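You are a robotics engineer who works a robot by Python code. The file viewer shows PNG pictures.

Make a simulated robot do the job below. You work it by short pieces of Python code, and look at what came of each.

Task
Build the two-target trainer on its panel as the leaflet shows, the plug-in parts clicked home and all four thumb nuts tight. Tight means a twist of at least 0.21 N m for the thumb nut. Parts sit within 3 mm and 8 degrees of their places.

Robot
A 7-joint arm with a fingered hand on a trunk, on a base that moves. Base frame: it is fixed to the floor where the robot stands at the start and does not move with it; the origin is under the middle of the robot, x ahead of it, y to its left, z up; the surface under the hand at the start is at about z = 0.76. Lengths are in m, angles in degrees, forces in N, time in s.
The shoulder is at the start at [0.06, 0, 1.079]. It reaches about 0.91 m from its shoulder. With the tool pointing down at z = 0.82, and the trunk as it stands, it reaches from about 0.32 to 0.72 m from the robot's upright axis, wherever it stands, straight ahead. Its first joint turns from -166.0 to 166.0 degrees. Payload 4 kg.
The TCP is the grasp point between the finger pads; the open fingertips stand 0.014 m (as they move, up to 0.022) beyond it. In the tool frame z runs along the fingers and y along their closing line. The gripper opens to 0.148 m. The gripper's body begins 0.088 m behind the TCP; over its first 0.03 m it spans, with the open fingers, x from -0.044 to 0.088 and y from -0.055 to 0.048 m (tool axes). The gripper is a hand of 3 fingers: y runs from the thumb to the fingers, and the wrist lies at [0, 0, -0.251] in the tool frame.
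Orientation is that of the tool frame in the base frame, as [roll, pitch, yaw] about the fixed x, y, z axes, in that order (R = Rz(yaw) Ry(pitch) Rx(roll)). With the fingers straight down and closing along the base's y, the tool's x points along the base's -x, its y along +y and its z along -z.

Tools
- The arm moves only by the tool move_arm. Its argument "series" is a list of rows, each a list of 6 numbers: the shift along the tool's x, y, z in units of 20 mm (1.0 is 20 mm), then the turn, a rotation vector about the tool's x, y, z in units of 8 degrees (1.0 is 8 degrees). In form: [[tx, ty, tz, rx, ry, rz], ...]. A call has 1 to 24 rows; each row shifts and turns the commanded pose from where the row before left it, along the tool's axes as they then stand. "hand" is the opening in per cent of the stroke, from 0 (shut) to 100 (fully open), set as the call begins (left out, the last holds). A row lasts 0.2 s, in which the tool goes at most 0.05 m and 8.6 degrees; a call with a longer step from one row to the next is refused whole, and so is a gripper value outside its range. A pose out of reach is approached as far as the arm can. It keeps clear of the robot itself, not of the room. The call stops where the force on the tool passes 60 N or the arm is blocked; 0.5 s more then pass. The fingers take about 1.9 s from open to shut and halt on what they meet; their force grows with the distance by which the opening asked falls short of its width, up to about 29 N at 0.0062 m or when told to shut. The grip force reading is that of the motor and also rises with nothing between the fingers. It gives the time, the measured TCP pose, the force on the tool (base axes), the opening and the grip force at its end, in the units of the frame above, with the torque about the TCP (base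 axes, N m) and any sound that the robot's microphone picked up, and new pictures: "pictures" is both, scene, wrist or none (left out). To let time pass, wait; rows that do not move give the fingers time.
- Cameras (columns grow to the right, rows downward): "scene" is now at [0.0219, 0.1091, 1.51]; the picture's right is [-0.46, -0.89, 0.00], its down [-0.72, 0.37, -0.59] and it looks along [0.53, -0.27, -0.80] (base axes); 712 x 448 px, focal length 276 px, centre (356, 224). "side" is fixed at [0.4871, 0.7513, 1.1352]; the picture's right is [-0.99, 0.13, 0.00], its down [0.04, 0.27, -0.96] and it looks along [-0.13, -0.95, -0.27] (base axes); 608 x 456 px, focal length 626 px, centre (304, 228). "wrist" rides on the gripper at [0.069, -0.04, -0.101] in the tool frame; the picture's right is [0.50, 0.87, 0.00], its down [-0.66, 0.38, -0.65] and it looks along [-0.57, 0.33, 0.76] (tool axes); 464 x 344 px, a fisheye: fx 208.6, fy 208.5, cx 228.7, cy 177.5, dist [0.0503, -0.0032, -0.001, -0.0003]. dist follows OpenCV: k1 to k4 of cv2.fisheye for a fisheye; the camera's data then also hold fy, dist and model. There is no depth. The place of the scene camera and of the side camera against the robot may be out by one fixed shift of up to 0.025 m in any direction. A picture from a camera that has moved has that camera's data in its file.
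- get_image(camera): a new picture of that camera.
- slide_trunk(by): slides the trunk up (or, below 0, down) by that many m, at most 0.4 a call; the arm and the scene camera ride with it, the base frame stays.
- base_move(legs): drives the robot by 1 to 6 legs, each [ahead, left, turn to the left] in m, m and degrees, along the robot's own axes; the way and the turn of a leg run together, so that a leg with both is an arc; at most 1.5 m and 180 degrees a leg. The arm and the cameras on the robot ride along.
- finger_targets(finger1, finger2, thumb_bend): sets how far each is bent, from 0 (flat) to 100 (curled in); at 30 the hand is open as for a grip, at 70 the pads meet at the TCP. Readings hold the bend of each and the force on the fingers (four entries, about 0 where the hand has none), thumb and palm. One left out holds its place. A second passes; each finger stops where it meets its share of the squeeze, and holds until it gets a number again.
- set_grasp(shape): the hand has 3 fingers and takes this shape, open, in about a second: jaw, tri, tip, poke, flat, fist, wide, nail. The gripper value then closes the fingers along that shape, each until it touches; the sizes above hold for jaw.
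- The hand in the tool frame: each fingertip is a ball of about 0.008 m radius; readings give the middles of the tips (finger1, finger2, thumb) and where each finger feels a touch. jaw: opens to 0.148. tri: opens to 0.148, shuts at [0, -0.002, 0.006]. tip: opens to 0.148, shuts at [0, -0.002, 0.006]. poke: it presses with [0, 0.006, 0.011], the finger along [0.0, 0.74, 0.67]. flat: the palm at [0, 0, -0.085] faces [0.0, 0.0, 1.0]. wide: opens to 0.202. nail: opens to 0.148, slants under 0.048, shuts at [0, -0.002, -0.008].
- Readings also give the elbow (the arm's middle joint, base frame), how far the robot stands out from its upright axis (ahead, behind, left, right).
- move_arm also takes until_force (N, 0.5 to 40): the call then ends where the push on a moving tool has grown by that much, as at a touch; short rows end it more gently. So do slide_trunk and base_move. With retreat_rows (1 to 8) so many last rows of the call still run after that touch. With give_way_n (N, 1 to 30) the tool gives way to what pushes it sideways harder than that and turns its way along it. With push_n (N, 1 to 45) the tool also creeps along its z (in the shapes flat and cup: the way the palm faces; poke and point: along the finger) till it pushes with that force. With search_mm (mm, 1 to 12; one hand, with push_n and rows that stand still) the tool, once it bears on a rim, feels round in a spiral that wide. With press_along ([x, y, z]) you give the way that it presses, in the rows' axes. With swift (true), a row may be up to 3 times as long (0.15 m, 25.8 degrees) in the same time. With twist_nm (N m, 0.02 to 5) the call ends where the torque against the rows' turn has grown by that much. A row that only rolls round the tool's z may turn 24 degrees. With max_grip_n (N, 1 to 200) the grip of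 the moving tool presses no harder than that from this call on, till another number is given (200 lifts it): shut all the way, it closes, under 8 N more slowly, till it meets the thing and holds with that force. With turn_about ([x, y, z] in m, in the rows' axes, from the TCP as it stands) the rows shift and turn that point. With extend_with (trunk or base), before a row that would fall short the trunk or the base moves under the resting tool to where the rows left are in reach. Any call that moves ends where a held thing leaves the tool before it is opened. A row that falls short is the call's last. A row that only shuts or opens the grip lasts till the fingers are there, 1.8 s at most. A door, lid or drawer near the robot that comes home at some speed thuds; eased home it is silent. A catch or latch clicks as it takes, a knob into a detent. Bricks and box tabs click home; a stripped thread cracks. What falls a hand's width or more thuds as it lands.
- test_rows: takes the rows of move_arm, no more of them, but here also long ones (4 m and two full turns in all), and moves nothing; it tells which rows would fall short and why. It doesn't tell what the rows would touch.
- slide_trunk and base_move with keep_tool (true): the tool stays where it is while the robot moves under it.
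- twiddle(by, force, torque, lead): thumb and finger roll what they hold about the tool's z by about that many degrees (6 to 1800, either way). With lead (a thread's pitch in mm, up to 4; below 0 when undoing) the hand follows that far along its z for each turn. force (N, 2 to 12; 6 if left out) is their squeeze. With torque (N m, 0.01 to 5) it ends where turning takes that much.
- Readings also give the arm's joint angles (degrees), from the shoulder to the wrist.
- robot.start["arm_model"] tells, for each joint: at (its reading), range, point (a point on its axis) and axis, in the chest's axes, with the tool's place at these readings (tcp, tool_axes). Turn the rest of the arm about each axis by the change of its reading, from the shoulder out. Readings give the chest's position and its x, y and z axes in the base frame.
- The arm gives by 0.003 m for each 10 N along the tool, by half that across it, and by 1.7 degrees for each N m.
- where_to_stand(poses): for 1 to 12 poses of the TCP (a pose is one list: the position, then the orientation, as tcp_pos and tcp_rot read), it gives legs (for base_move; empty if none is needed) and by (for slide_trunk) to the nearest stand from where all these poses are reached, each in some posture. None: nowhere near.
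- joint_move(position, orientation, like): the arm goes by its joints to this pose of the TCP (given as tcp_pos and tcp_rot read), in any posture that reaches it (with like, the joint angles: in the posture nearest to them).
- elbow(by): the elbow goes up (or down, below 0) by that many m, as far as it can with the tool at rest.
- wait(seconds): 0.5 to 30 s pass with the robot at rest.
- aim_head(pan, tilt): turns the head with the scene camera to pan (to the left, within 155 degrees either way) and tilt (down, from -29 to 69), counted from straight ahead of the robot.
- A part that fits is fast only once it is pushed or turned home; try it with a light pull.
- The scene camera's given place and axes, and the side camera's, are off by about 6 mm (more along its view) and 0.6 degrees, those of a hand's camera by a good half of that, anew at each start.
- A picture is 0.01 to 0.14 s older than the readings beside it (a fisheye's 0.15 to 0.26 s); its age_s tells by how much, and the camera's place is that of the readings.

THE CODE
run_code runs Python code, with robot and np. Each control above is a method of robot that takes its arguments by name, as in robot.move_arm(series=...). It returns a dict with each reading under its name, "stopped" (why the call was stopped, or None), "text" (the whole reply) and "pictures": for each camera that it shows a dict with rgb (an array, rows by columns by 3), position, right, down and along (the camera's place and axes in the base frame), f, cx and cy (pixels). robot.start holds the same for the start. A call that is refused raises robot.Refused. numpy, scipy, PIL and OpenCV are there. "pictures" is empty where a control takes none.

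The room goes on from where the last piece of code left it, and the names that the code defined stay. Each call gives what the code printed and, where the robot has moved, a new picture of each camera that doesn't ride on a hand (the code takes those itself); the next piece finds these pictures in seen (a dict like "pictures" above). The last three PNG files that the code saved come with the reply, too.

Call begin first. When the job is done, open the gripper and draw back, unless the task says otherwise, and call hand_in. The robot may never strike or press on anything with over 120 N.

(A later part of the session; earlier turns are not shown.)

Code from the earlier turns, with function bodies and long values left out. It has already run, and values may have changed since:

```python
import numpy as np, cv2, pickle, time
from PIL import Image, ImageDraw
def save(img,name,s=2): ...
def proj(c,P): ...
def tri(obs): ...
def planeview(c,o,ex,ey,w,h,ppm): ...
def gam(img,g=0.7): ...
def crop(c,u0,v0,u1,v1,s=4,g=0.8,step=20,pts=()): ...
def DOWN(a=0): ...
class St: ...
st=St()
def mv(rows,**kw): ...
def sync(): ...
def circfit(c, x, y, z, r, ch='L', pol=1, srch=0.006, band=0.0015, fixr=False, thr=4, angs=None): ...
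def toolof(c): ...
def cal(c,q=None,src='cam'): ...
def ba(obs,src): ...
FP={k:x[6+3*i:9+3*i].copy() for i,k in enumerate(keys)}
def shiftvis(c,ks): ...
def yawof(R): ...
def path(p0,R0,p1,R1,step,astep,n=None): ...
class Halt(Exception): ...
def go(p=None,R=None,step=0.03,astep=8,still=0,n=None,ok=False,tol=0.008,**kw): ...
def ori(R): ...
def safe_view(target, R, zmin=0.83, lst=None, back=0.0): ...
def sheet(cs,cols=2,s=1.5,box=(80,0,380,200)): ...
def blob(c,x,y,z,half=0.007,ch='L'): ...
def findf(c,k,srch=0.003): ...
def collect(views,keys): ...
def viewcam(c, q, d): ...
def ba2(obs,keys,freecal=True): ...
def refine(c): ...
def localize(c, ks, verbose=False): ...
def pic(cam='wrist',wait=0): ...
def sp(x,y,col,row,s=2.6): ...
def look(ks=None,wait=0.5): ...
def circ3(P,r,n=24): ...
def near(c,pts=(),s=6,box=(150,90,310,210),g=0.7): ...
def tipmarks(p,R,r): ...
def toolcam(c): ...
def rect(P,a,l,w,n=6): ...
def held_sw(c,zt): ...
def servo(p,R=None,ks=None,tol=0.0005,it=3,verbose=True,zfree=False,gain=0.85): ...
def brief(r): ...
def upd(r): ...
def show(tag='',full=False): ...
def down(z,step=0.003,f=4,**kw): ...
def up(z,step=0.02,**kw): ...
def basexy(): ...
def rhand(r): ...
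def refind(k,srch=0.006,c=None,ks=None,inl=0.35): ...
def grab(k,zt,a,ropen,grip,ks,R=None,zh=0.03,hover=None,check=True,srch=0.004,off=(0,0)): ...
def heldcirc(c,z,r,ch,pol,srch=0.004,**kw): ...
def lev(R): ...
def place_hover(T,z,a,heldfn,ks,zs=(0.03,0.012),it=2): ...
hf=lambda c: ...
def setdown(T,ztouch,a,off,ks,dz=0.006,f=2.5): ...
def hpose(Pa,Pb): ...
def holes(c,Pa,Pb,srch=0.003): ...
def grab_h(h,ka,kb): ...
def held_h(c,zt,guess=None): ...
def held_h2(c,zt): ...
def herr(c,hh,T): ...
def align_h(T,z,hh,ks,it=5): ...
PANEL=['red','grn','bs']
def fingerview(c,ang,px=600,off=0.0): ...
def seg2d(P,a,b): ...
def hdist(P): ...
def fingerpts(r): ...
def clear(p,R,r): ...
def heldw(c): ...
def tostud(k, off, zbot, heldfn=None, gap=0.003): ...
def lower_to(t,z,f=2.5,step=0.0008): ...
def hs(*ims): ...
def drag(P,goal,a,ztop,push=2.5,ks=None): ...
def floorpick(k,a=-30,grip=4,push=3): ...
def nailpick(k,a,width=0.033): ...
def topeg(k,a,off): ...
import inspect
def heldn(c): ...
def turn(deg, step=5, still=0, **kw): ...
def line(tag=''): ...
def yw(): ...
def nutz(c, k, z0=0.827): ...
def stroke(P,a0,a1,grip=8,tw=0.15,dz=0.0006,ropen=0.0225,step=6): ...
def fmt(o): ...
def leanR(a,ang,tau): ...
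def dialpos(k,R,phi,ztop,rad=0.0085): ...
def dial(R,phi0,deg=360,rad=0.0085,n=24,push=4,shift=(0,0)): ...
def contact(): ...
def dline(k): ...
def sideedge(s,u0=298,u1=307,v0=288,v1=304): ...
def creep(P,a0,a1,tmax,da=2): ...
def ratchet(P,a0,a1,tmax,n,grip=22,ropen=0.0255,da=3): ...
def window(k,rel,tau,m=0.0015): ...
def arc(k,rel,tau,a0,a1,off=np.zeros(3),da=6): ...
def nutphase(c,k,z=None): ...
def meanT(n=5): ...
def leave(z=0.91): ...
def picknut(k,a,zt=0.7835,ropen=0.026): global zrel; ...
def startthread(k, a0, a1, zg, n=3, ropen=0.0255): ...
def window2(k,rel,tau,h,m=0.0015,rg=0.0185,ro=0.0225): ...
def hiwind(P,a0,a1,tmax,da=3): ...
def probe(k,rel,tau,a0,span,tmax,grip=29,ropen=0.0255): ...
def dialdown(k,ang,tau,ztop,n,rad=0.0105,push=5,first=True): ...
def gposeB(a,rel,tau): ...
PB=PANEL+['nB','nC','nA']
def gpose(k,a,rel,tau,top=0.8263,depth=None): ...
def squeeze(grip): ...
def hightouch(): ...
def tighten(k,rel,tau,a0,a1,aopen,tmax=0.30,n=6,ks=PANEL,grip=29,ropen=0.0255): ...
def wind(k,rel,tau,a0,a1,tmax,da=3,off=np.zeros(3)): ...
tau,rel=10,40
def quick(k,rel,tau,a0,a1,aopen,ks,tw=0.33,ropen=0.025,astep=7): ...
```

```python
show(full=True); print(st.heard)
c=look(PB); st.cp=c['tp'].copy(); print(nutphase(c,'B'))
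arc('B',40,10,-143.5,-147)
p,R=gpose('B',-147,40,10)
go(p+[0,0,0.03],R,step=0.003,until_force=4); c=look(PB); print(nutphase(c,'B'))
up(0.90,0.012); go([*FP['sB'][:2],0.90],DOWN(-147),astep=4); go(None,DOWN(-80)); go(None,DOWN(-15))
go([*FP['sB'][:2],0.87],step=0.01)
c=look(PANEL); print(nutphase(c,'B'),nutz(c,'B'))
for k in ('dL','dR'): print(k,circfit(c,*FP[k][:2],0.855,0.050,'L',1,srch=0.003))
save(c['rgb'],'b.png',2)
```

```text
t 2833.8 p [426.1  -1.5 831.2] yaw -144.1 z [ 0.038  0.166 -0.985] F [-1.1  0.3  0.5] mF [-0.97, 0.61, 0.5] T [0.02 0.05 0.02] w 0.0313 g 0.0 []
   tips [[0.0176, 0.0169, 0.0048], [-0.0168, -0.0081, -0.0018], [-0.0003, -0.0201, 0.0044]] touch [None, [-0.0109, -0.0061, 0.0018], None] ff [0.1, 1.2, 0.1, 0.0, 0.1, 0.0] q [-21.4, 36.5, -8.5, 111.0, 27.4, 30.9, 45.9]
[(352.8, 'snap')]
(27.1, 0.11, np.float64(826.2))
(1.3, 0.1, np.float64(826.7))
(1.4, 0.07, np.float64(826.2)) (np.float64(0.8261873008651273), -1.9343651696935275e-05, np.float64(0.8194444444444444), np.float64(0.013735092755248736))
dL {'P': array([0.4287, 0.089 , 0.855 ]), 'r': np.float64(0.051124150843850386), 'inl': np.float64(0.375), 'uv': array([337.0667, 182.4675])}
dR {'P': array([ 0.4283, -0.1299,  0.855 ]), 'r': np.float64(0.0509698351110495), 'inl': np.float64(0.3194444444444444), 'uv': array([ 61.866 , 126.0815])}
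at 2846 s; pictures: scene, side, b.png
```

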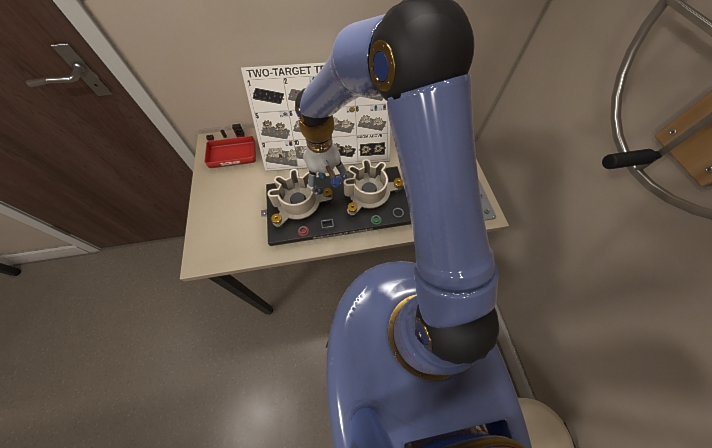

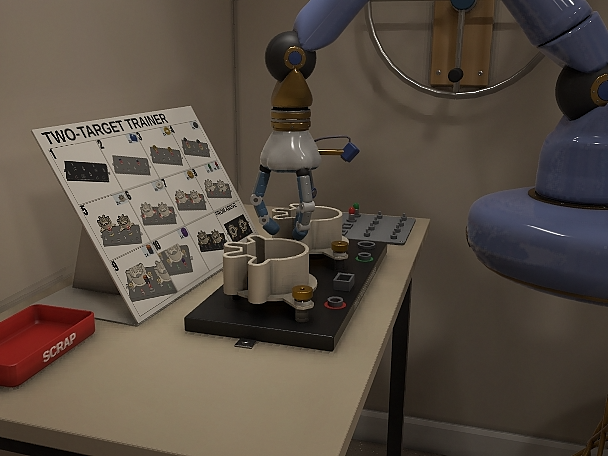

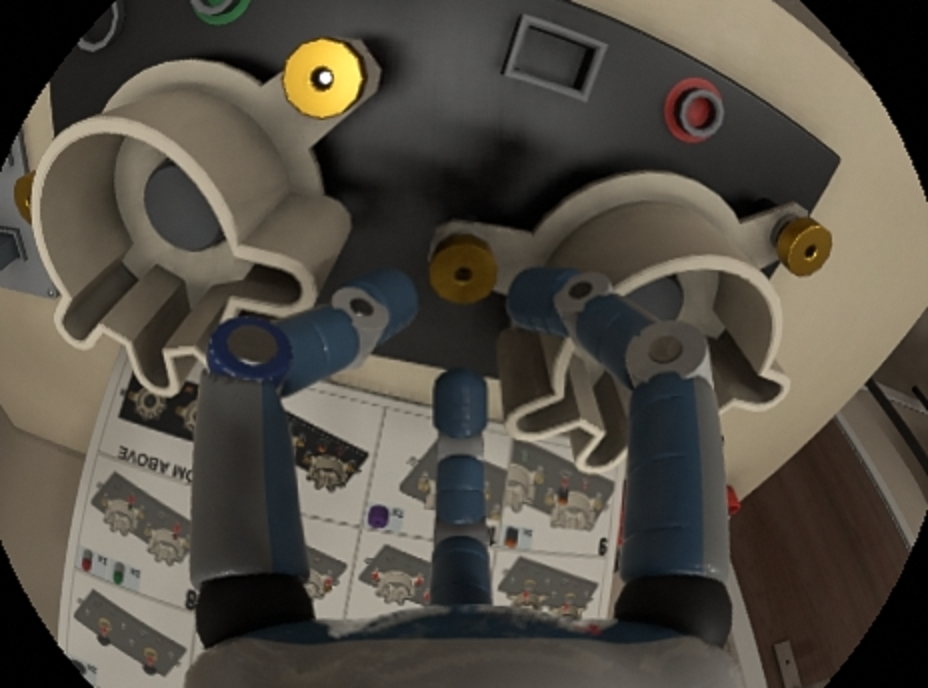

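```python
show(full=True)
SB=FP['sB']
print(' '.join('%d:%.0f'%(a,1e3*clear([*SB[:2],0.839],DOWN(a),0.0175)) for a in range(-35,36,5)))
mv([[0]*6]*4,hand=rhand(0.0165),max_grip_n=29); show(full=True)
P=np.array([SB[0],SB[1],0.8405])
go(P+[0,0,0.025],DOWN(15),astep=6); servo(P+[0,0,0.015],DOWN(15),PB,it=1)
go(P+[0,0,0.005],step=0.003,until_force=3); c=servo(P+[0,0,0.004],DOWN(15),PB,it=3); print(nutphase(c,'B'))
r=down(0.835,0.001,f=3); 
for pn in (8,16,25):
    mv([[0]*6]*5,push_n=pn); show('push',True)
sync(); c=look(PB); print(np.round(c['tp']*1e3,1))
save(near(c,s=5,box=(150,90,310,230)),'a.png',1)
```

```text
t 2845.8 p [430.7  -1.6 869.9] yaw -15.8 z [-0.002 -0.001 -1.   ] F [0.4 0.3 0.9] mF [-0.48, 0.11, 0.02] T [-0.02  0.01  0.01] w 0.0341 g 0.1 []
   tips [[0.0221, 0.013, 0.0059], [-0.0229, 0.012, 0.0058], [0.0007, -0.025, 0.0066]] touch None ff [0.1, 0.1, 0.0, 0.0, 0.0, 0.0] q [-9.9, 34.3, 11.9, 104.7, -10.0, 42.1, -46.8]
-35:-2 -30:-0 -25:2 -20:5 -15:7 -10:6 -5:5 0:4 5:5 10:4 15:4 20:4 25:2 30:-0 35:-2
 t 2847.5 p [430.7  -1.6 870. ] yaw -15.8 z [-0.002 -0.001 -1.   ] F [-0.1 -1.  -0.1] mF [-0.13, -0.16, 0.01] T [ 0.02 -0.01  0.01] w 0.0168 g 0.1 []
   tips [[0.0137, 0.0083, 0.0065], [-0.0136, 0.008, 0.0051], [0.0006, -0.0166, 0.006]] touch None ff [0.0, 0.0, 0.1, 0.0, 0.0, 0.1] q [-9.8, 34.3, 11.9, 104.7, -10.0, 42.1, -46.8]
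servo 1 err [ 0.9 -0.2 -0.1] 0.68 ['red', 'nB', 'nC', 'nA'] at [427.2  -0.7 855.6]
servo 1 err [ 0.3 -0.1 -0.1] 0.61 ['red', 'nB', 'nC'] at [427.8  -0.8 844.6]
(0.0, 0.0, np.float64(827.1))
TOUCH t 2855.4 p [427.4  -1.5 840.1] yaw 14.4 z [ 0.002 -0.001 -1.   ] F [-0.4  0.1  1.9] mF None T [ 0.02 -0.02 -0.01] w 0.0172 g 0.0 ["stopped in row 7: the force on the tool changed by as much as was asked; the commanded pose now lies on the row's line, as far along as the tool got"]
   tips [[0.0137, 0.0083, 0.0065], [-0.0136, 0.008, 0.0051], [0.0006, -0.0166, 0.006]] touch [None, [-0.0125, 0.0075, 0.0128], None] ff [0.2, 0.8, 0.0, 0.0, 0.3, 0.0] q [-5.4, 38.3, 18.0, 105.6, -18.0, 38.9, -70.1]
push t 2856.8 p [427.8  -1.5 839.9] yaw 14.3 z [ 0.005  0.001 -1.   ] F [2.1 0.9 8.5] mF [1.56, -0.23, 6.78] T [ 0.02 -0.05 -0.03] w 0.0162 g 0.2 []
   tips [[0.0137, 0.0083, 0.0065], [-0.0136, 0.008, 0.0051], [-0.0003, -0.0162, 0.0055]] touch [[0.0101, 0.0076, 0.0127], [-0.0125, 0.0065, 0.0135], [-0.0006, -0.0139, 0.0122]] ff [0.6, 7.6, 0.1, 0.1, 0.7, 0.0] q [-5.3, 38.3, 17.9, 105.8, -18.1, 38.5, -70.1]
push t 2858.3 p [428.5   1.1 838.6] yaw 14.5 z [ 0.006 -0.    -1.   ] F [ 2.1  1.1 16.7] mF [2.23, 0.68, 13.7] T [ 0.   -0.08  0.08] w 0.0191 g 13.9 []
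   tips [[0.0131, 0.0069, 0.0055], [-0.0126, 0.0067, 0.0051], [0.0003, -0.0135, 0.0045]] touch [[0.0107, 0.0072, 0.012], [-0.0125, 0.0051, 0.012], [0.0019, -0.0152, 0.0139]] ff [14.2, 14.7, 0.0, 0.1, 13.5, 0.0] q [-5.5, 38.5, 17.9, 105.7, -18.2, 38.3, -70.1]
push t 2859.6 p [428.3   1.2 838.4] yaw 14.6 z [ 0.007  0.    -1.   ] F [ 2.6  2.1 26. ] mF [2.43, 0.81, 23.35] T [ 0.   -0.03  0.08] w 0.0194 g 12.4 []
   tips [[0.0131, 0.0069, 0.0055], [-0.0126, 0.0067, 0.0051], [0.0003, -0.0135, 0.0045]] touch [[0.012, 0.0072, 0.0121], [-0.012, 0.004, 0.0118], [0.001, -0.0151, 0.0131]] ff [16.7, 16.3, 0.1, 0.0, 16.7, 0.0] q [-5.6, 38.5, 17.9, 105.7, -18.3, 38.2, -70.0]
[427.6   0.9 838.6]
at 2860 s; pictures: scene, side, a.png
```

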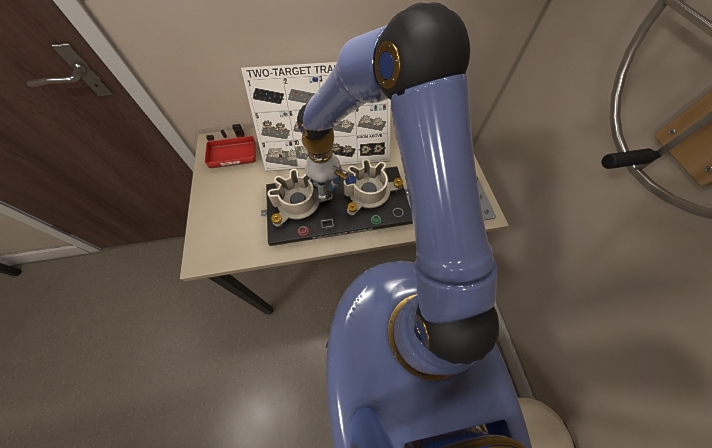

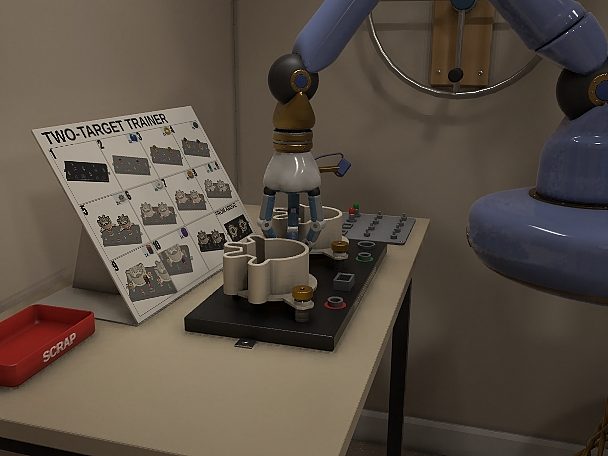

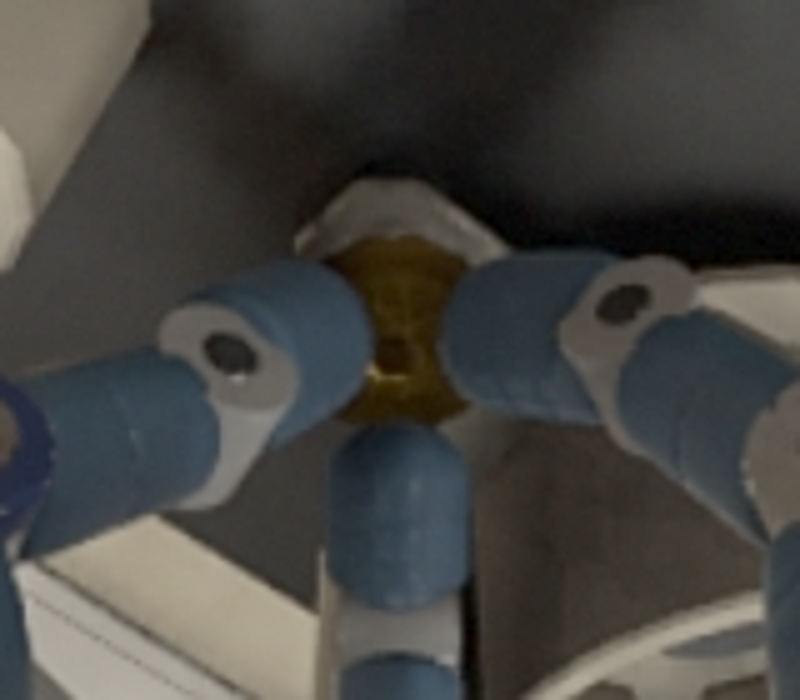

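```python
def pushturn(a1,push,tmax,da=3):
    while yw()>a1+1:
        turn(min(da,yw()-a1),still=1,push_n=push); ff=st.r['finger forces']
        print('yaw %.1f'%yw(),'p',np.round(st.p*1e3,1),'F',np.round(st.F,1),'T',np.round(st.T,2),'ff',ff[0],ff[1],ff[4],'w',st.r['width'],st.r['stopped'] or '')
        if st.T[2]>=tmax or st.r['stopped'] or np.linalg.norm(st.F[:2])>12: break
    show(full=True)
pushturn(-18,28,0.34)
c=look(PB); a1=near(c,s=5,box=(150,90,310,230))
for i in range(6):
    if st.T[2]<0.08: break
    turn(-3,still=1,push_n=20)
mv([[0]*6]*3,push_n=4); line('eased'); sync()
tgt=st.cp+[0,0,0.012]
for i in range(3):
    r=go(tgt,step=0.003,ok=True)
    if not r['stopped']: break
    sync()
mv([[0]*6]*3,hand=rhand(0.025)); c=look(PB); st.cp=c['tp'].copy()
go([SB[0],SB[1],0.86],DOWN(-15),step=0.005); c=look(PANEL); print(nutphase(c,'B'))
save(hs(a1,near(c,s=5,box=(150,70,310,210))),'a.png',1)
```

```text
yaw 11.7 p [429.    0.9 839.3] F [ 2.1  2.3 26.9] T [0.02 0.02 0.2 ] ff 24.3 22.5 21.5 w 0.0209 
yaw 9.1 p [429.5   0.6 839.3] F [ 2.3  2.3 27.6] T [0.02 0.02 0.23] ff 27.6 22.3 23.1 w 0.0205 
yaw 6.1 p [429.7   0.6 839.3] F [ 4.6  2.7 27. ] T [ 0.04 -0.    0.31] ff 28.6 21.3 23.6 w 0.0206 
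yaw 3.1 p [430.    0.6 838.7] F [ 5.1  2.3 26.7] T [0.05 0.   0.31] ff 29.3 20.8 24.0 w 0.0209 
yaw 0.0 p [430.4   0.6 838.7] F [ 3.6  2.4 27.8] T [0.04 0.04 0.29] ff 31.2 20.5 24.1 w 0.0209 
yaw -2.9 p [430.5   0.4 838.7] F [ 4.5  2.  26.4] T [0.08 0.05 0.29] ff 32.5 19.8 24.2 w 0.0206 
yaw -6.0 p [429.   -1.7 838.3] F [ 6.3  2.8 27.1] T [0.1  0.08 0.29] ff 32.3 19.1 24.7 w 0.0206 
yaw -9.0 p [429.   -1.9 838.3] F [ 7.   0.5 30.5] T [-0.05  0.11  0.3 ] ff 31.2 18.1 27.0 w 0.0208 
yaw -12.0 p [429.   -1.8 838.3] F [ 6.8  0.6 26.2] T [0.06 0.02 0.24] ff 30.3 17.9 22.7 w 0.0208 
yaw -15.1 p [429.   -1.9 838.3] F [ 5.  -0.3 27.1] T [0.01 0.05 0.21] ff 29.4 17.3 22.5 w 0.0206 
yaw -18.2 p [429.1  -2.  838.2] F [ 6.7 -0.4 26.9] T [0.02 0.04 0.19] ff 28.1 16.9 22.4 w 0.0206 
 t 2867.8 p [429.1  -2.  838.2] yaw -18.2 z [ 0.003 -0.003 -1.   ] F [ 6.7 -0.4 26.9] mF None T [0.02 0.04 0.19] w 0.0206 g 17.5 []
   tips [[0.017, 0.0033, 0.0039], [-0.0099, 0.0116, 0.0037], [-0.0004, -0.0142, 0.0037]] touch [[0.0141, 0.0039, 0.013], [-0.01, 0.0079, 0.0127], [-0.0011, -0.015, 0.012]] ff [28.1, 16.9, 0.0, 0.1, 22.4, 0.1] q [-11.6, 38.0, 9.9, 104.9, -10.1, 38.0, -44.1]
eased t2870.9 [428.4  -0.5 839.4] yaw -12.5 F [2.  0.7 5.7] T [0.09 0.   0.13] w 0.0187 g 10.3 
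(21.4, 0.11, np.float64(826.4))
at 2876 s; pictures: scene, side, a.png
```

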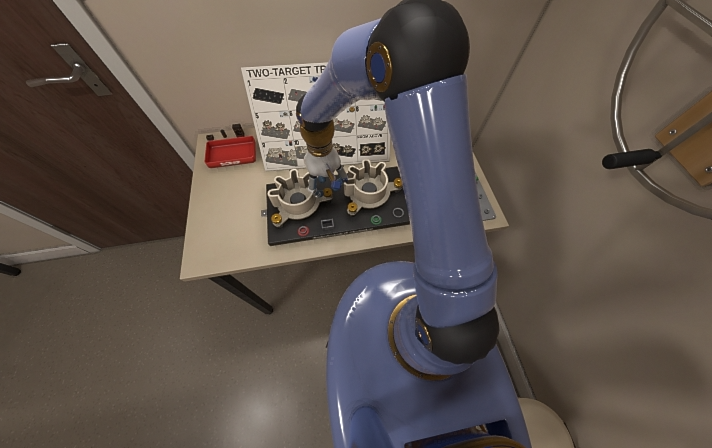

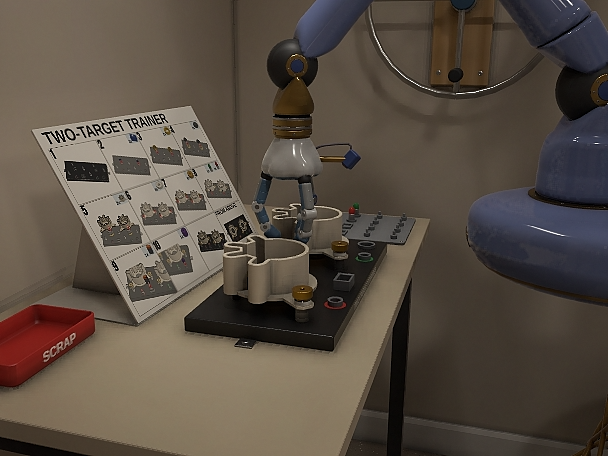

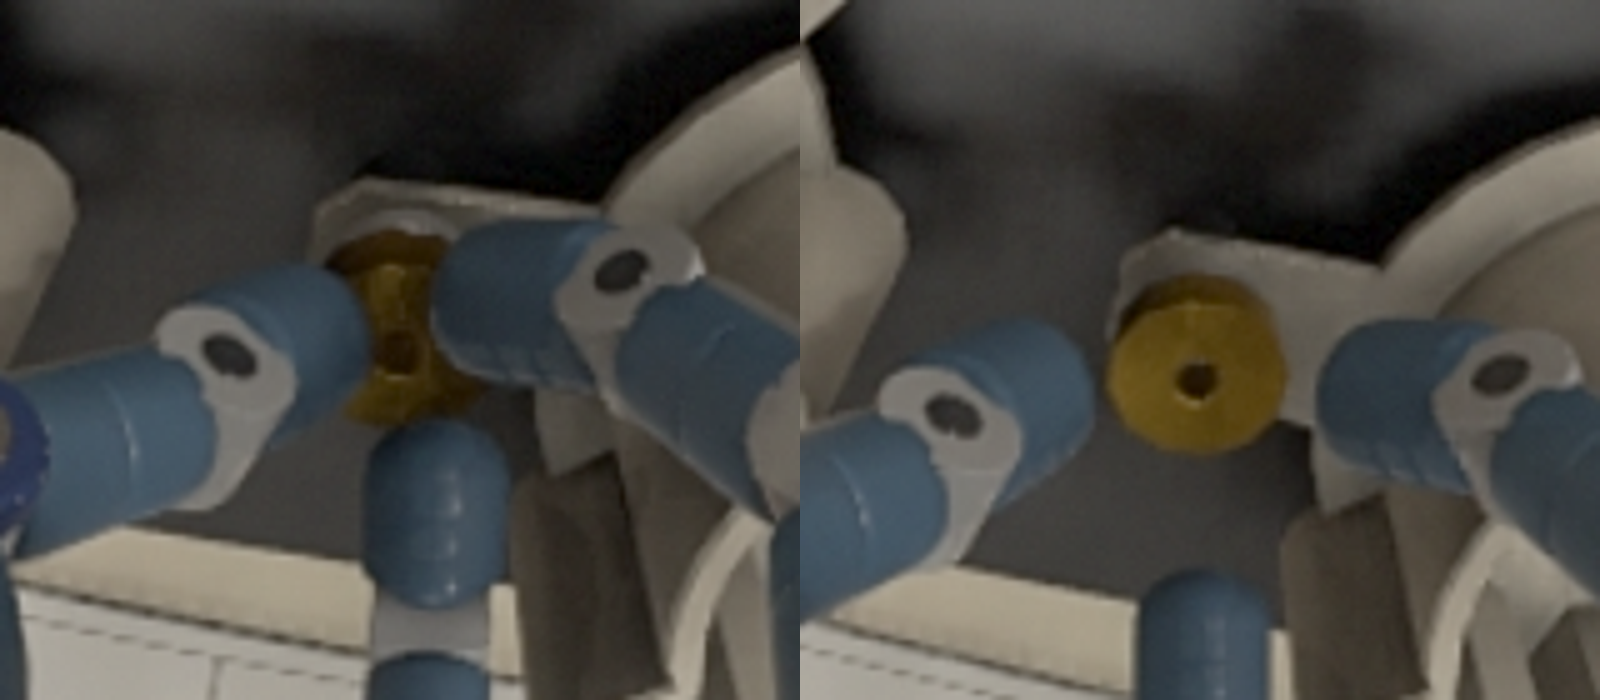

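```python
def chuck(a0,a1,push=28,tmax=0.34):
    c=look(PANEL); ph0=nutphase(c,'B')
    mv([[0]*6]*4,hand=rhand(0.0165),max_grip_n=29)
    P=np.array([SB[0],SB[1]-0.0004,0.8405])
    go(P+[0,0,0.015],DOWN(a0),astep=6); servo(P+[0,0,0.015],DOWN(a0),PB,it=1,verbose=False)
    go(P+[0,0,0.005],step=0.003,until_force=3); c=servo(P+[0,0,0.004],DOWN(a0),PB,it=3)
    r=go([P[0],P[1],0.835],step=0.001,until_force=3,ok=True)
    for pn in (8,16,25): mv([[0]*6]*5,push_n=pn)
    line('pushed')
    pushturn(a1,push,tmax)
    Ts=[]
    for i in range(4): mv([[0]*6],push_n=push); Ts.append(st.T.copy())
    print('mean T',np.round(np.mean(Ts,0),3))
    for i in range(6):
        if st.T[2]<0.1: break
        turn(-3,still=1,push_n=20)
    mv([[0]*6]*3,push_n=4); line('eased'); sync()
    tgt=st.cp+[0,0,0.012]
    for i in range(3):
        r=go(tgt,step=0.003,ok=True)
        if not r['stopped']: break
        sync()
    mv([[0]*6]*3,hand=rhand(0.025)); c=look(PB); st.cp=c['tp'].copy()
    go([SB[0],SB[1],0.86],DOWN(-15),step=0.005); c=look(PANEL); print('phase',ph0,nutphase(c,'B')); return c
c=chuck(5,-13)
```

```text
servo 2 err [ 0.2 -0.   0.2] 0.24 ['red', 'nB', 'nC'] at [427.9  -1.3 844.3]
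pushed t2890.6 [429.6  -1.1 839.4] yaw 5.3 F [-2.4  1.2 25.4] T [ 0.17 -0.08  0.02] w 0.0174 g 0.1 
yaw 2.1 p [429.4  -0.8 839.7] F [-2.9  1.8 29.9] T [ 0.2  -0.06  0.07] ff 9.3 20.7 1.0 w 0.0167 
yaw -0.6 p [427.4  -1.9 839.3] F [-3.8 -0.7 25.3] T [ 0.14 -0.15  0.09] ff 6.2 18.7 1.1 w 0.018 
yaw -3.6 p [427.6  -0.9 838.5] F [-5.1  1.6 28.8] T [ 0.19 -0.12  0.13] ff 7.4 20.7 1.1 w 0.0169 
yaw -6.6 p [428.6  -1.2 838.9] F [-2.4  3.4 25.1] T [ 0.07 -0.17  0.06] ff 0.4 19.7 5.3 w 0.0155 
yaw -9.8 p [428.5  -1.7 837.2] F [-0.7  0.9 21. ] T [-0.13  0.12 -0.01] ff 9.0 0.0 13.1 w 0.0192 
yaw -13.0 p [429.2  -1.3 837. ] F [ 0.  -1.8 27.2] T [-0.14  0.17 -0.01] ff 13.5 5.9 18.0 w 0.0211 
 t 2895.6 p [429.2  -1.3 837. ] yaw -13.0 z [ 0.005 -0.003 -1.   ] F [ 0.  -1.8 27.2] mF None T [-0.14  0.17 -0.01] w 0.0211 g 4.7 []
   tips [[0.015, 0.0097, 0.0058], [-0.017, 0.0094, 0.0068], [0.0001, -0.0147, 0.0036]] touch [[0.012, 0.0086, 0.0087], [-0.0116, 0.0074, 0.0096], [0.0003, -0.0132, 0.0097]] ff [13.5, 5.9, 0.0, 0.0, 18.0, 0.0] q [-10.5, 38.3, 11.2, 105.3, -11.7, 37.4, -48.1]
mean T [-0.116  0.141  0.015]
eased t2898.3 [429.3  -1.8 838.4] yaw -12.9 F [3.2 2.  8.7] T [ 0.06 -0.05 -0.04] w 0.0191 g 6.3 
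phase (21.1, 0.08, np.float64(826.5)) (21.2, 0.08, np.float64(826.1))
at 2904 s; pictures: scene, side
```

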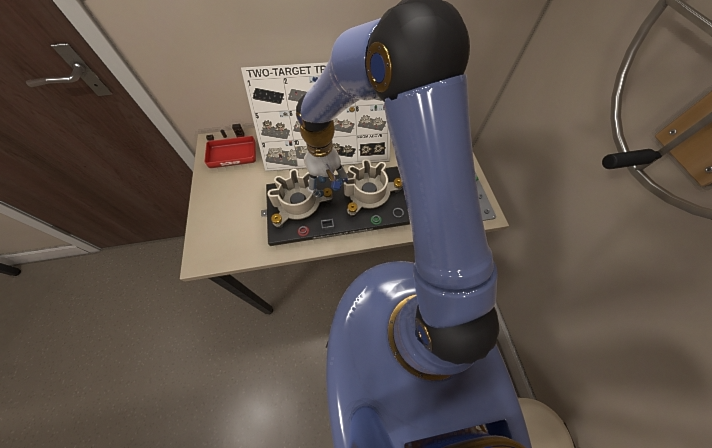

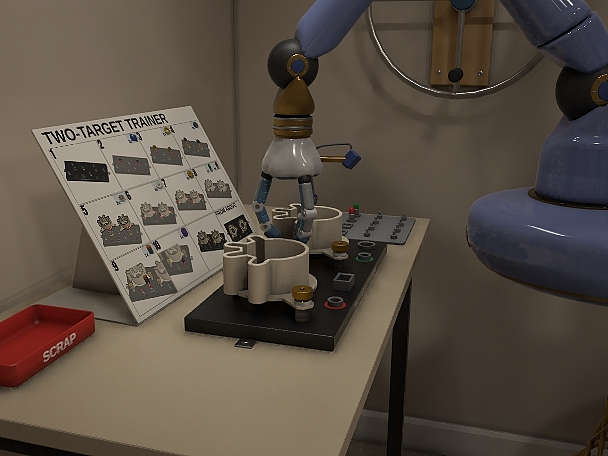

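```python
def chuck(a0,a1,push=28,tmax=0.34,grip=18):
    c=look(PANEL); ph0=nutphase(c,'B')
    mv([[0]*6]*4,hand=rhand(0.0175),max_grip_n=grip)
    P=np.array([SB[0]-0.0003,SB[1],0.8405])
    go(P+[0,0,0.015],DOWN(a0),astep=6); servo(P+[0,0,0.015],DOWN(a0),PB,it=1,verbose=False)
    go(P+[0,0,0.005],step=0.003,until_force=3); c=servo(P+[0,0,0.003],DOWN(a0),PB,it=3)
    r=go([P[0],P[1],0.835],step=0.001,until_force=3,ok=True)
    mv([[0]*6]*5,push_n=8); mv([[0]*6]*5,push_n=16); line('pushed')
    mv([[0]*6]*6,push_n=20,hand=0,max_grip_n=grip); mv([[0]*6]*5,push_n=push); show('squeezed',True)
    if st.r['gripper_force']>9:
        pushturn(a1,push,tmax)
        Ts=[]
        for i in range(4): mv([[0]*6],push_n=push); Ts.append(st.T.copy())
        print('mean T',np.round(np.mean(Ts,0),3))
        for i in range(6):
            if st.T[2]<0.1: break
            turn(-3,still=1,push_n=20)
    mv([[0]*6]*3,push_n=6); line('eased'); sync()
    mv([[0]*6]*2,hand=rhand(0.019))
    tgt=st.cp+[0,0,0.012]
    for i in range(3):
        r=go(tgt,step=0.003,ok=True)
        if not r['stopped']: break
        sync()
    mv([[0]*6]*3,hand=rhand(0.025)); c=look(PB); st.cp=c['tp'].copy()
    go([SB[0],SB[1],0.86],DOWN(-15),step=0.005); c=look(PANEL); print('phase',ph0,nutphase(c,'B')); return c
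c=chuck(5,-16)
```

```text
servo 2 err [0.4 0.2 0.1] 0.13 ['red', 'nB', 'nC'] at [427.4  -1.1 843.4]
pushed t2916.6 [426.9  -1.  838.8] yaw 4.9 F [ 1.7 -0.1 16. ] T [ 0.1  -0.2  -0.03] w 0.0184 g 0.1 
squeezed t 2919.8 p [428.8   0.5 838.8] yaw 5.1 z [ 0.015  0.008 -1.   ] F [ 1.3  3.4 27.8] mF [2.63, 2.22, 26.57] T [ 0.07 -0.08  0.02] w 0.0183 g 18.2 []
   tips [[0.0137, 0.0074, 0.0052], [-0.0126, 0.0068, 0.0051], [-0.0002, -0.0136, 0.005]] touch [[0.0119, 0.0062, 0.0118], [-0.011, 0.0054, 0.0119], [0.0005, -0.0138, 0.0124]] ff [19.2, 22.4, 0.1, 0.0, 17.2, 0.1] q [-6.9, 38.2, 15.8, 106.0, -16.0, 37.2, -62.5]
yaw 2.3 p [429.3   0.6 838.8] F [ 2.4  2.2 28.5] T [0.08 0.01 0.23] ff 26.0 22.9 20.3 w 0.0187 
yaw -0.4 p [428.6   0.9 838.9] F [ 5.9  2.3 27.9] T [0.08 0.07 0.33] ff 28.6 24.3 23.3 w 0.0187 
yaw -3.5 p [429.    0.7 839. ] F [ 5.8  2.1 28.2] T [0.13 0.03 0.37] ff 30.7 24.4 23.6 w 0.0186 
 t 2921.6 p [429.    0.7 839. ] yaw -3.5 z [ 0.013  0.004 -1.   ] F [ 5.8  2.1 28.2] mF None T [0.13 0.03 0.37] w 0.0186 g 18.0 []
   tips [[0.0145, 0.0064, 0.0047], [-0.0107, 0.0077, 0.0047], [-0.0002, -0.0136, 0.005]] touch [[0.013, 0.0062, 0.0123], [-0.0113, 0.0053, 0.013], [0.0029, -0.0149, 0.0128]] ff [30.7, 24.4, 0.0, 0.0, 23.6, 0.0] q [-8.6, 38.0, 13.6, 105.7, -13.9, 37.2, -55.7]
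mean T [0.108 0.039 0.332]
eased t2925.3 [427.8   0.9 838.6] yaw 2.3 F [4.9 2.8 7.7] T [ 0.14 -0.15  0.08] w 0.018 g 18.4 
phase (20.5, 0.11, np.float64(826.1)) (18.6, 0.09, np.float64(826.1))
at 2931 s; pictures: scene, side
```

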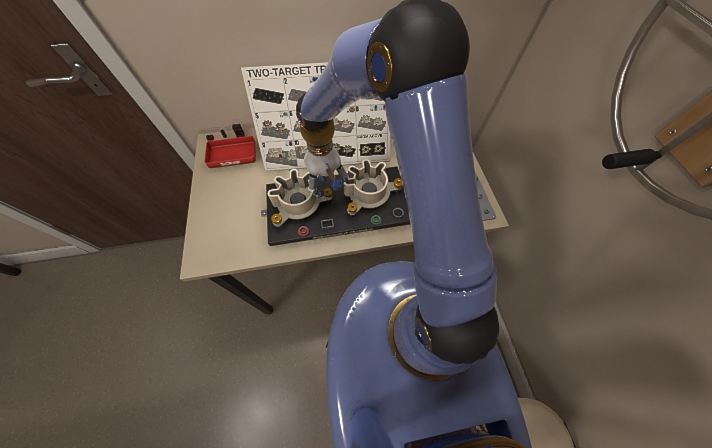

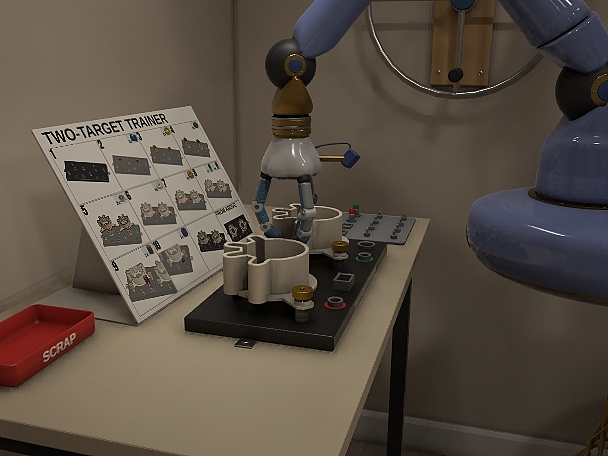

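```python
up(0.91,0.015)
upd(robot.set_grasp(shape='tri')); sync(); mv([[0]*6]*4,hand=rhand(0.03),max_grip_n=10)
LC=[]
for p,a in (((0.44,-0.40,0.86),-30),((0.42,-0.45,0.84),-30),((0.42,-0.45,0.84),30),((0.47,-0.45,0.84),-60)):
    go([p[0],p[1],max(p[2],st.cp[2])],DOWN(a)); go(p,step=0.015)
    LC.append(look(['bz'])); print(LC[-1]['used'],np.round((LC[-1]['tp']-p)*1e3,1))
save(np.vstack([hs(*[crop(c,0,0,464,344,1.7,step=0) for c in LC[:2]]),hs(*[crop(c,0,0,464,344,1.7,step=0) for c in LC[2:]])]),'a.png',1)
```

```text
['bz'] [-1.7  1.3  0.9]
['bz'] [-0.7  0.6 -0.8]
[] [-1.   1.9  0.6]
['bz'] [-0.8  0.6  1.6]
at 2950 s; pictures: scene, side, a.png
```

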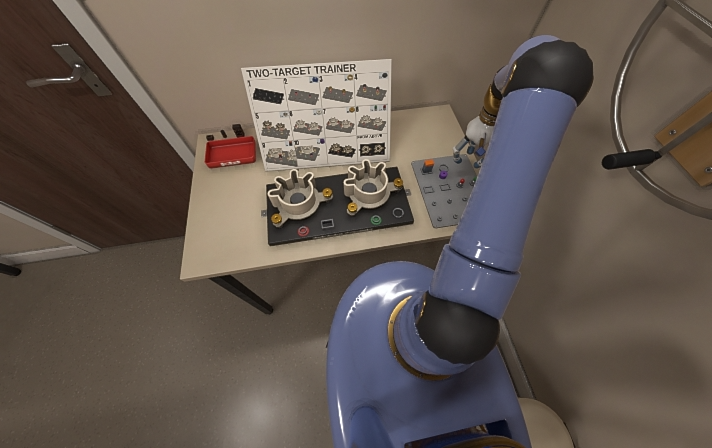

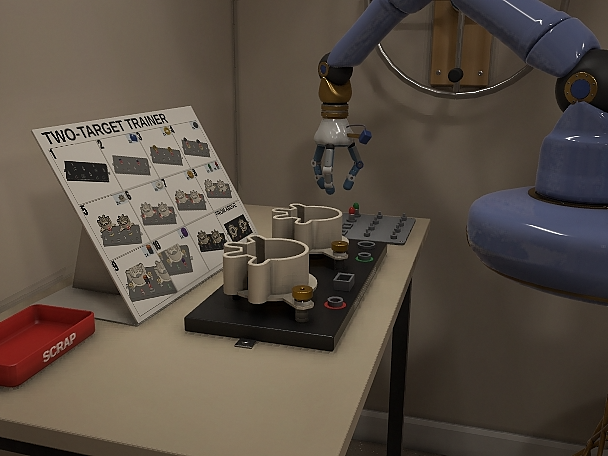

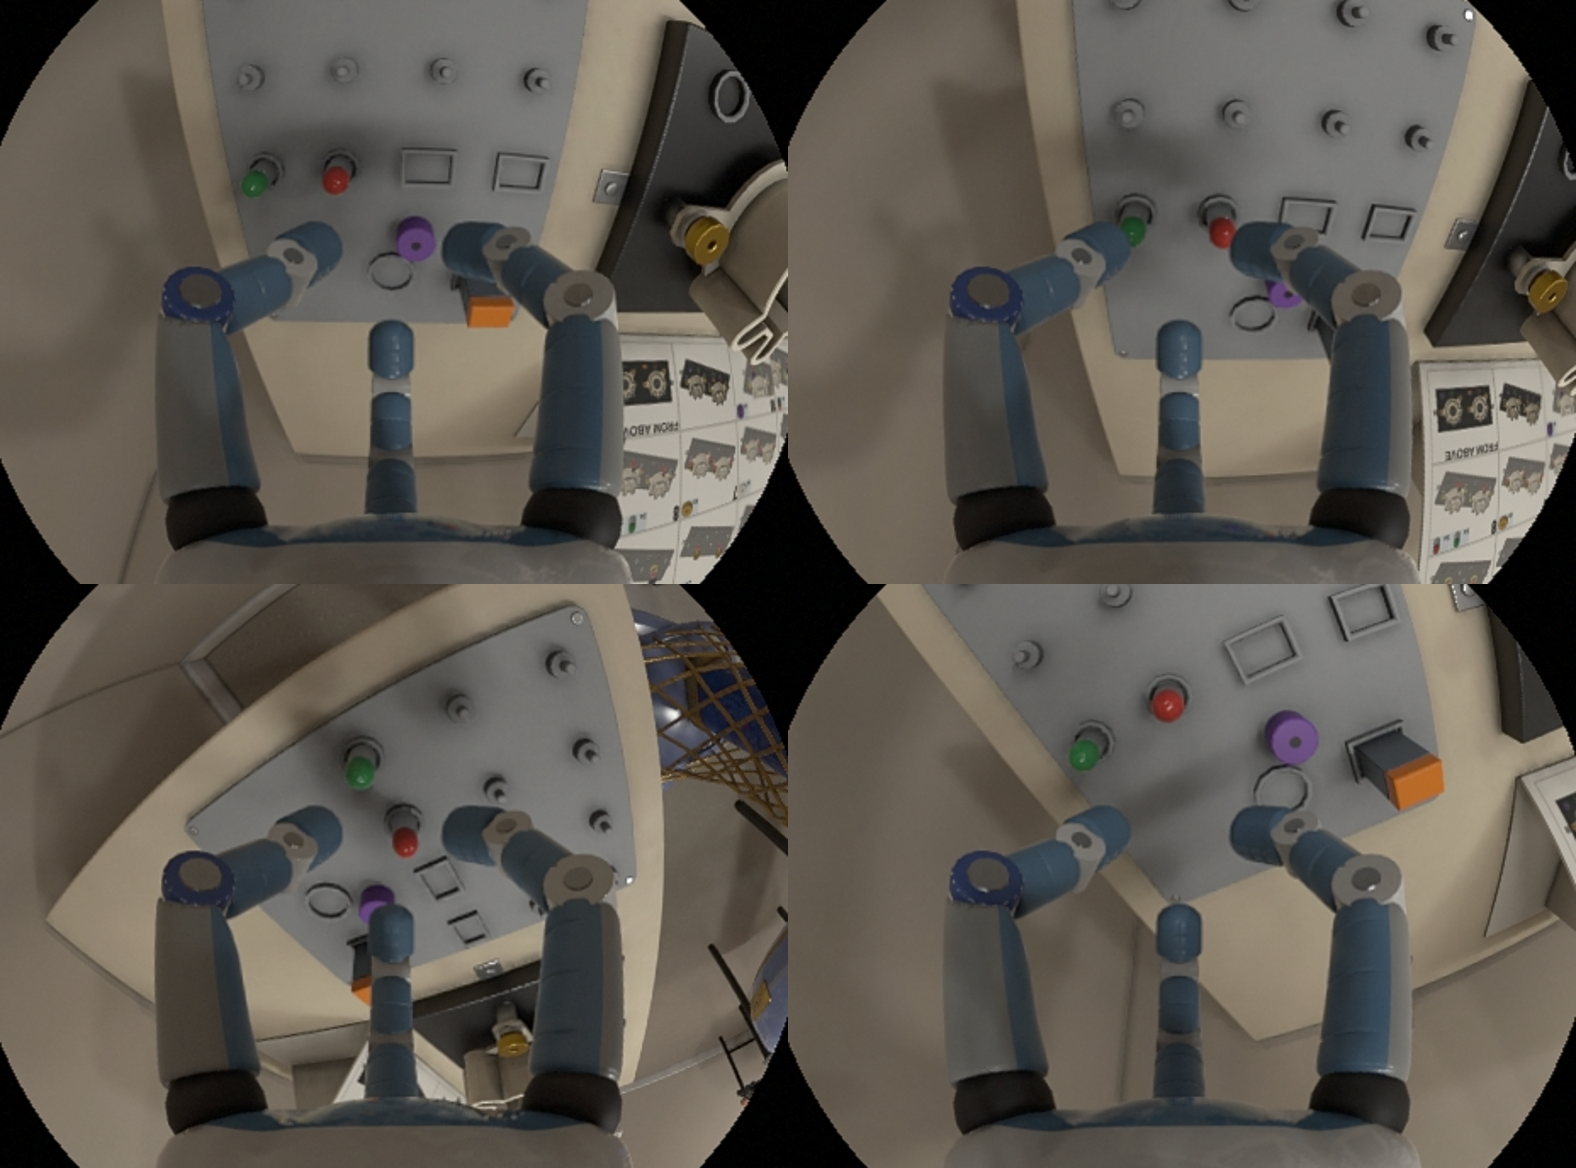

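```python
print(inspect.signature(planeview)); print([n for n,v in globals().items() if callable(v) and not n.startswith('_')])
from scipy import ndimage as ndi
def colblob(c,P,col,rad=22):
    uv=np.array(proj(c,np.array(P))).ravel()[:2]
    a=c['rgb'].astype(float); R_,G_,B_=a[...,0],a[...,1],a[...,2]
    m={'r':(R_>1.8*G_)&(R_>1.8*B_)&(R_>40),'g':(G_>1.35*R_)&(G_>1.25*B_)&(G_>25),'o':(R_>1.6*G_)&(G_>1.6*B_)&(R_>70),'p':(B_>1.35*G_)&(R_>1.15*G_)&(B_>35)}[col]
    m=ndi.binary_fill_holes(m); lab,n=ndi.label(m); best=None
    for i in range(1,n+1):
        v,u=np.nonzero(lab==i)
        if len(u)>20 and np.hypot(u.mean()-uv[0],v.mean()-uv[1])<rad and (best is None or len(u)>best[2]): best=(u.mean(),v.mean(),len(u))
    return best
for col,P in (('r',(0.4205,-0.4263,0.792)),('g',(0.420,-0.4705,0.792))):
    obs=[(c,)+colblob(c,P,col) for c in LC if colblob(c,P,col)]
    print(col,[(round(o[1],1),round(o[2],1),o[3]) for o in obs]); print(tri([o[:3] for o in obs]))
```

```text
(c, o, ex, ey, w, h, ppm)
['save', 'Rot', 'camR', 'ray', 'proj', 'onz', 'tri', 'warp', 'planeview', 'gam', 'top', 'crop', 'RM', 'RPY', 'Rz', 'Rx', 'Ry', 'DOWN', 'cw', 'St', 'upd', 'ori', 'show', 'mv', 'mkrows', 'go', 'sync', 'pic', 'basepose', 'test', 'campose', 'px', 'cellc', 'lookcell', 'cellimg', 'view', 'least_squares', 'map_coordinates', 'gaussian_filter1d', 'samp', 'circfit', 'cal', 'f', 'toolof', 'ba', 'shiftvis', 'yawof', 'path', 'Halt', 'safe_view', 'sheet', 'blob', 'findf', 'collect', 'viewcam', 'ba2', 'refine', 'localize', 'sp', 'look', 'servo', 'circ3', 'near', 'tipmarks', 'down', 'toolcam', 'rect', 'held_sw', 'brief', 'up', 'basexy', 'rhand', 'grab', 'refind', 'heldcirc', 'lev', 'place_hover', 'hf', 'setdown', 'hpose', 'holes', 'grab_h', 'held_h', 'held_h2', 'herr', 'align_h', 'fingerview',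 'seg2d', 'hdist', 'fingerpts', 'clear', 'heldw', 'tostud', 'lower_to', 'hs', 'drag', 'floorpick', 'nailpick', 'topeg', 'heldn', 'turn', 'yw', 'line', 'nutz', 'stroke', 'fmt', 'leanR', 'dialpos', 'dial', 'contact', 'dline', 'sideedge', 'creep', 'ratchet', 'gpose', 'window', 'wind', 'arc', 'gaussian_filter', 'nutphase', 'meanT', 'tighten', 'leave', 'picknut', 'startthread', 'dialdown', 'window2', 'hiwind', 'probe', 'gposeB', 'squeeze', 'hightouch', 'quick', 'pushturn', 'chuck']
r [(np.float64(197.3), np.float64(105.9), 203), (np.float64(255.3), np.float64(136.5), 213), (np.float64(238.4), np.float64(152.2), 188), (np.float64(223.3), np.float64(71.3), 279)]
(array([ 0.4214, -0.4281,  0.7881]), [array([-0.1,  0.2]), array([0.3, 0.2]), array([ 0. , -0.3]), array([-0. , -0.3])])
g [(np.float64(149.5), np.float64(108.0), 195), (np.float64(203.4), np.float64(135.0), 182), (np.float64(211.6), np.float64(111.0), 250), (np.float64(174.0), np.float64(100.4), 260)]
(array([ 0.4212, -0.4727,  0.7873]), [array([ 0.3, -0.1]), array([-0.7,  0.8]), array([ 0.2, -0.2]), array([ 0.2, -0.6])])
at 2950 s; pictures: none, as the robot has not moved
```

```python
def profile(c,x,y,z0=0.76,z1=0.81,hw=0.018,ppm=12000):
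    d=np.array([x,y,0])-[*c['position'][:2],0]; d/=np.linalg.norm(d); ex=np.array([d[1],-d[0],0])
    img=gam(planeview(c,np.array([x,y,z1])-hw*ex,ex,np.array([0,0,-1.]),2*hw,z1-z0,ppm),0.7)
    im=Image.fromarray(img); dr=ImageDraw.Draw(im,'RGBA')
    for z in np.arange(np.ceil(z0*200)/200,z1,0.005): v=(z1-z)*ppm; dr.line([(0,v),(im.width,v)],fill=(0,255,255,70)); dr.text((2,v),'%.0f'%(z*1e3),fill=(255,255,0))
    for s in np.arange(-0.015,0.0151,0.005): u=(hw+s)*ppm; dr.line([(u,0),(u,im.height)],fill=(0,255,255,50))
    return np.array(im)
go([0.36,-0.45,0.84],DOWN(-30),step=0.02); go([0.36,-0.45,0.815],step=0.01,until_force=4); c5=look(['bz']); print(c5['used'],c5['position'])
up(0.85)
save(hs(profile(c5,0.4214,-0.4281),profile(c5,0.4212,-0.4727),profile(LC[2],0.4214,-0.4281)),'a.png',1)
save(c5['rgb'],'b.png',2)
```

```text
['bz'] [ 0.2731 -0.4485  0.9171]
at 2954 s; pictures: scene, side, a.png, b.png
```

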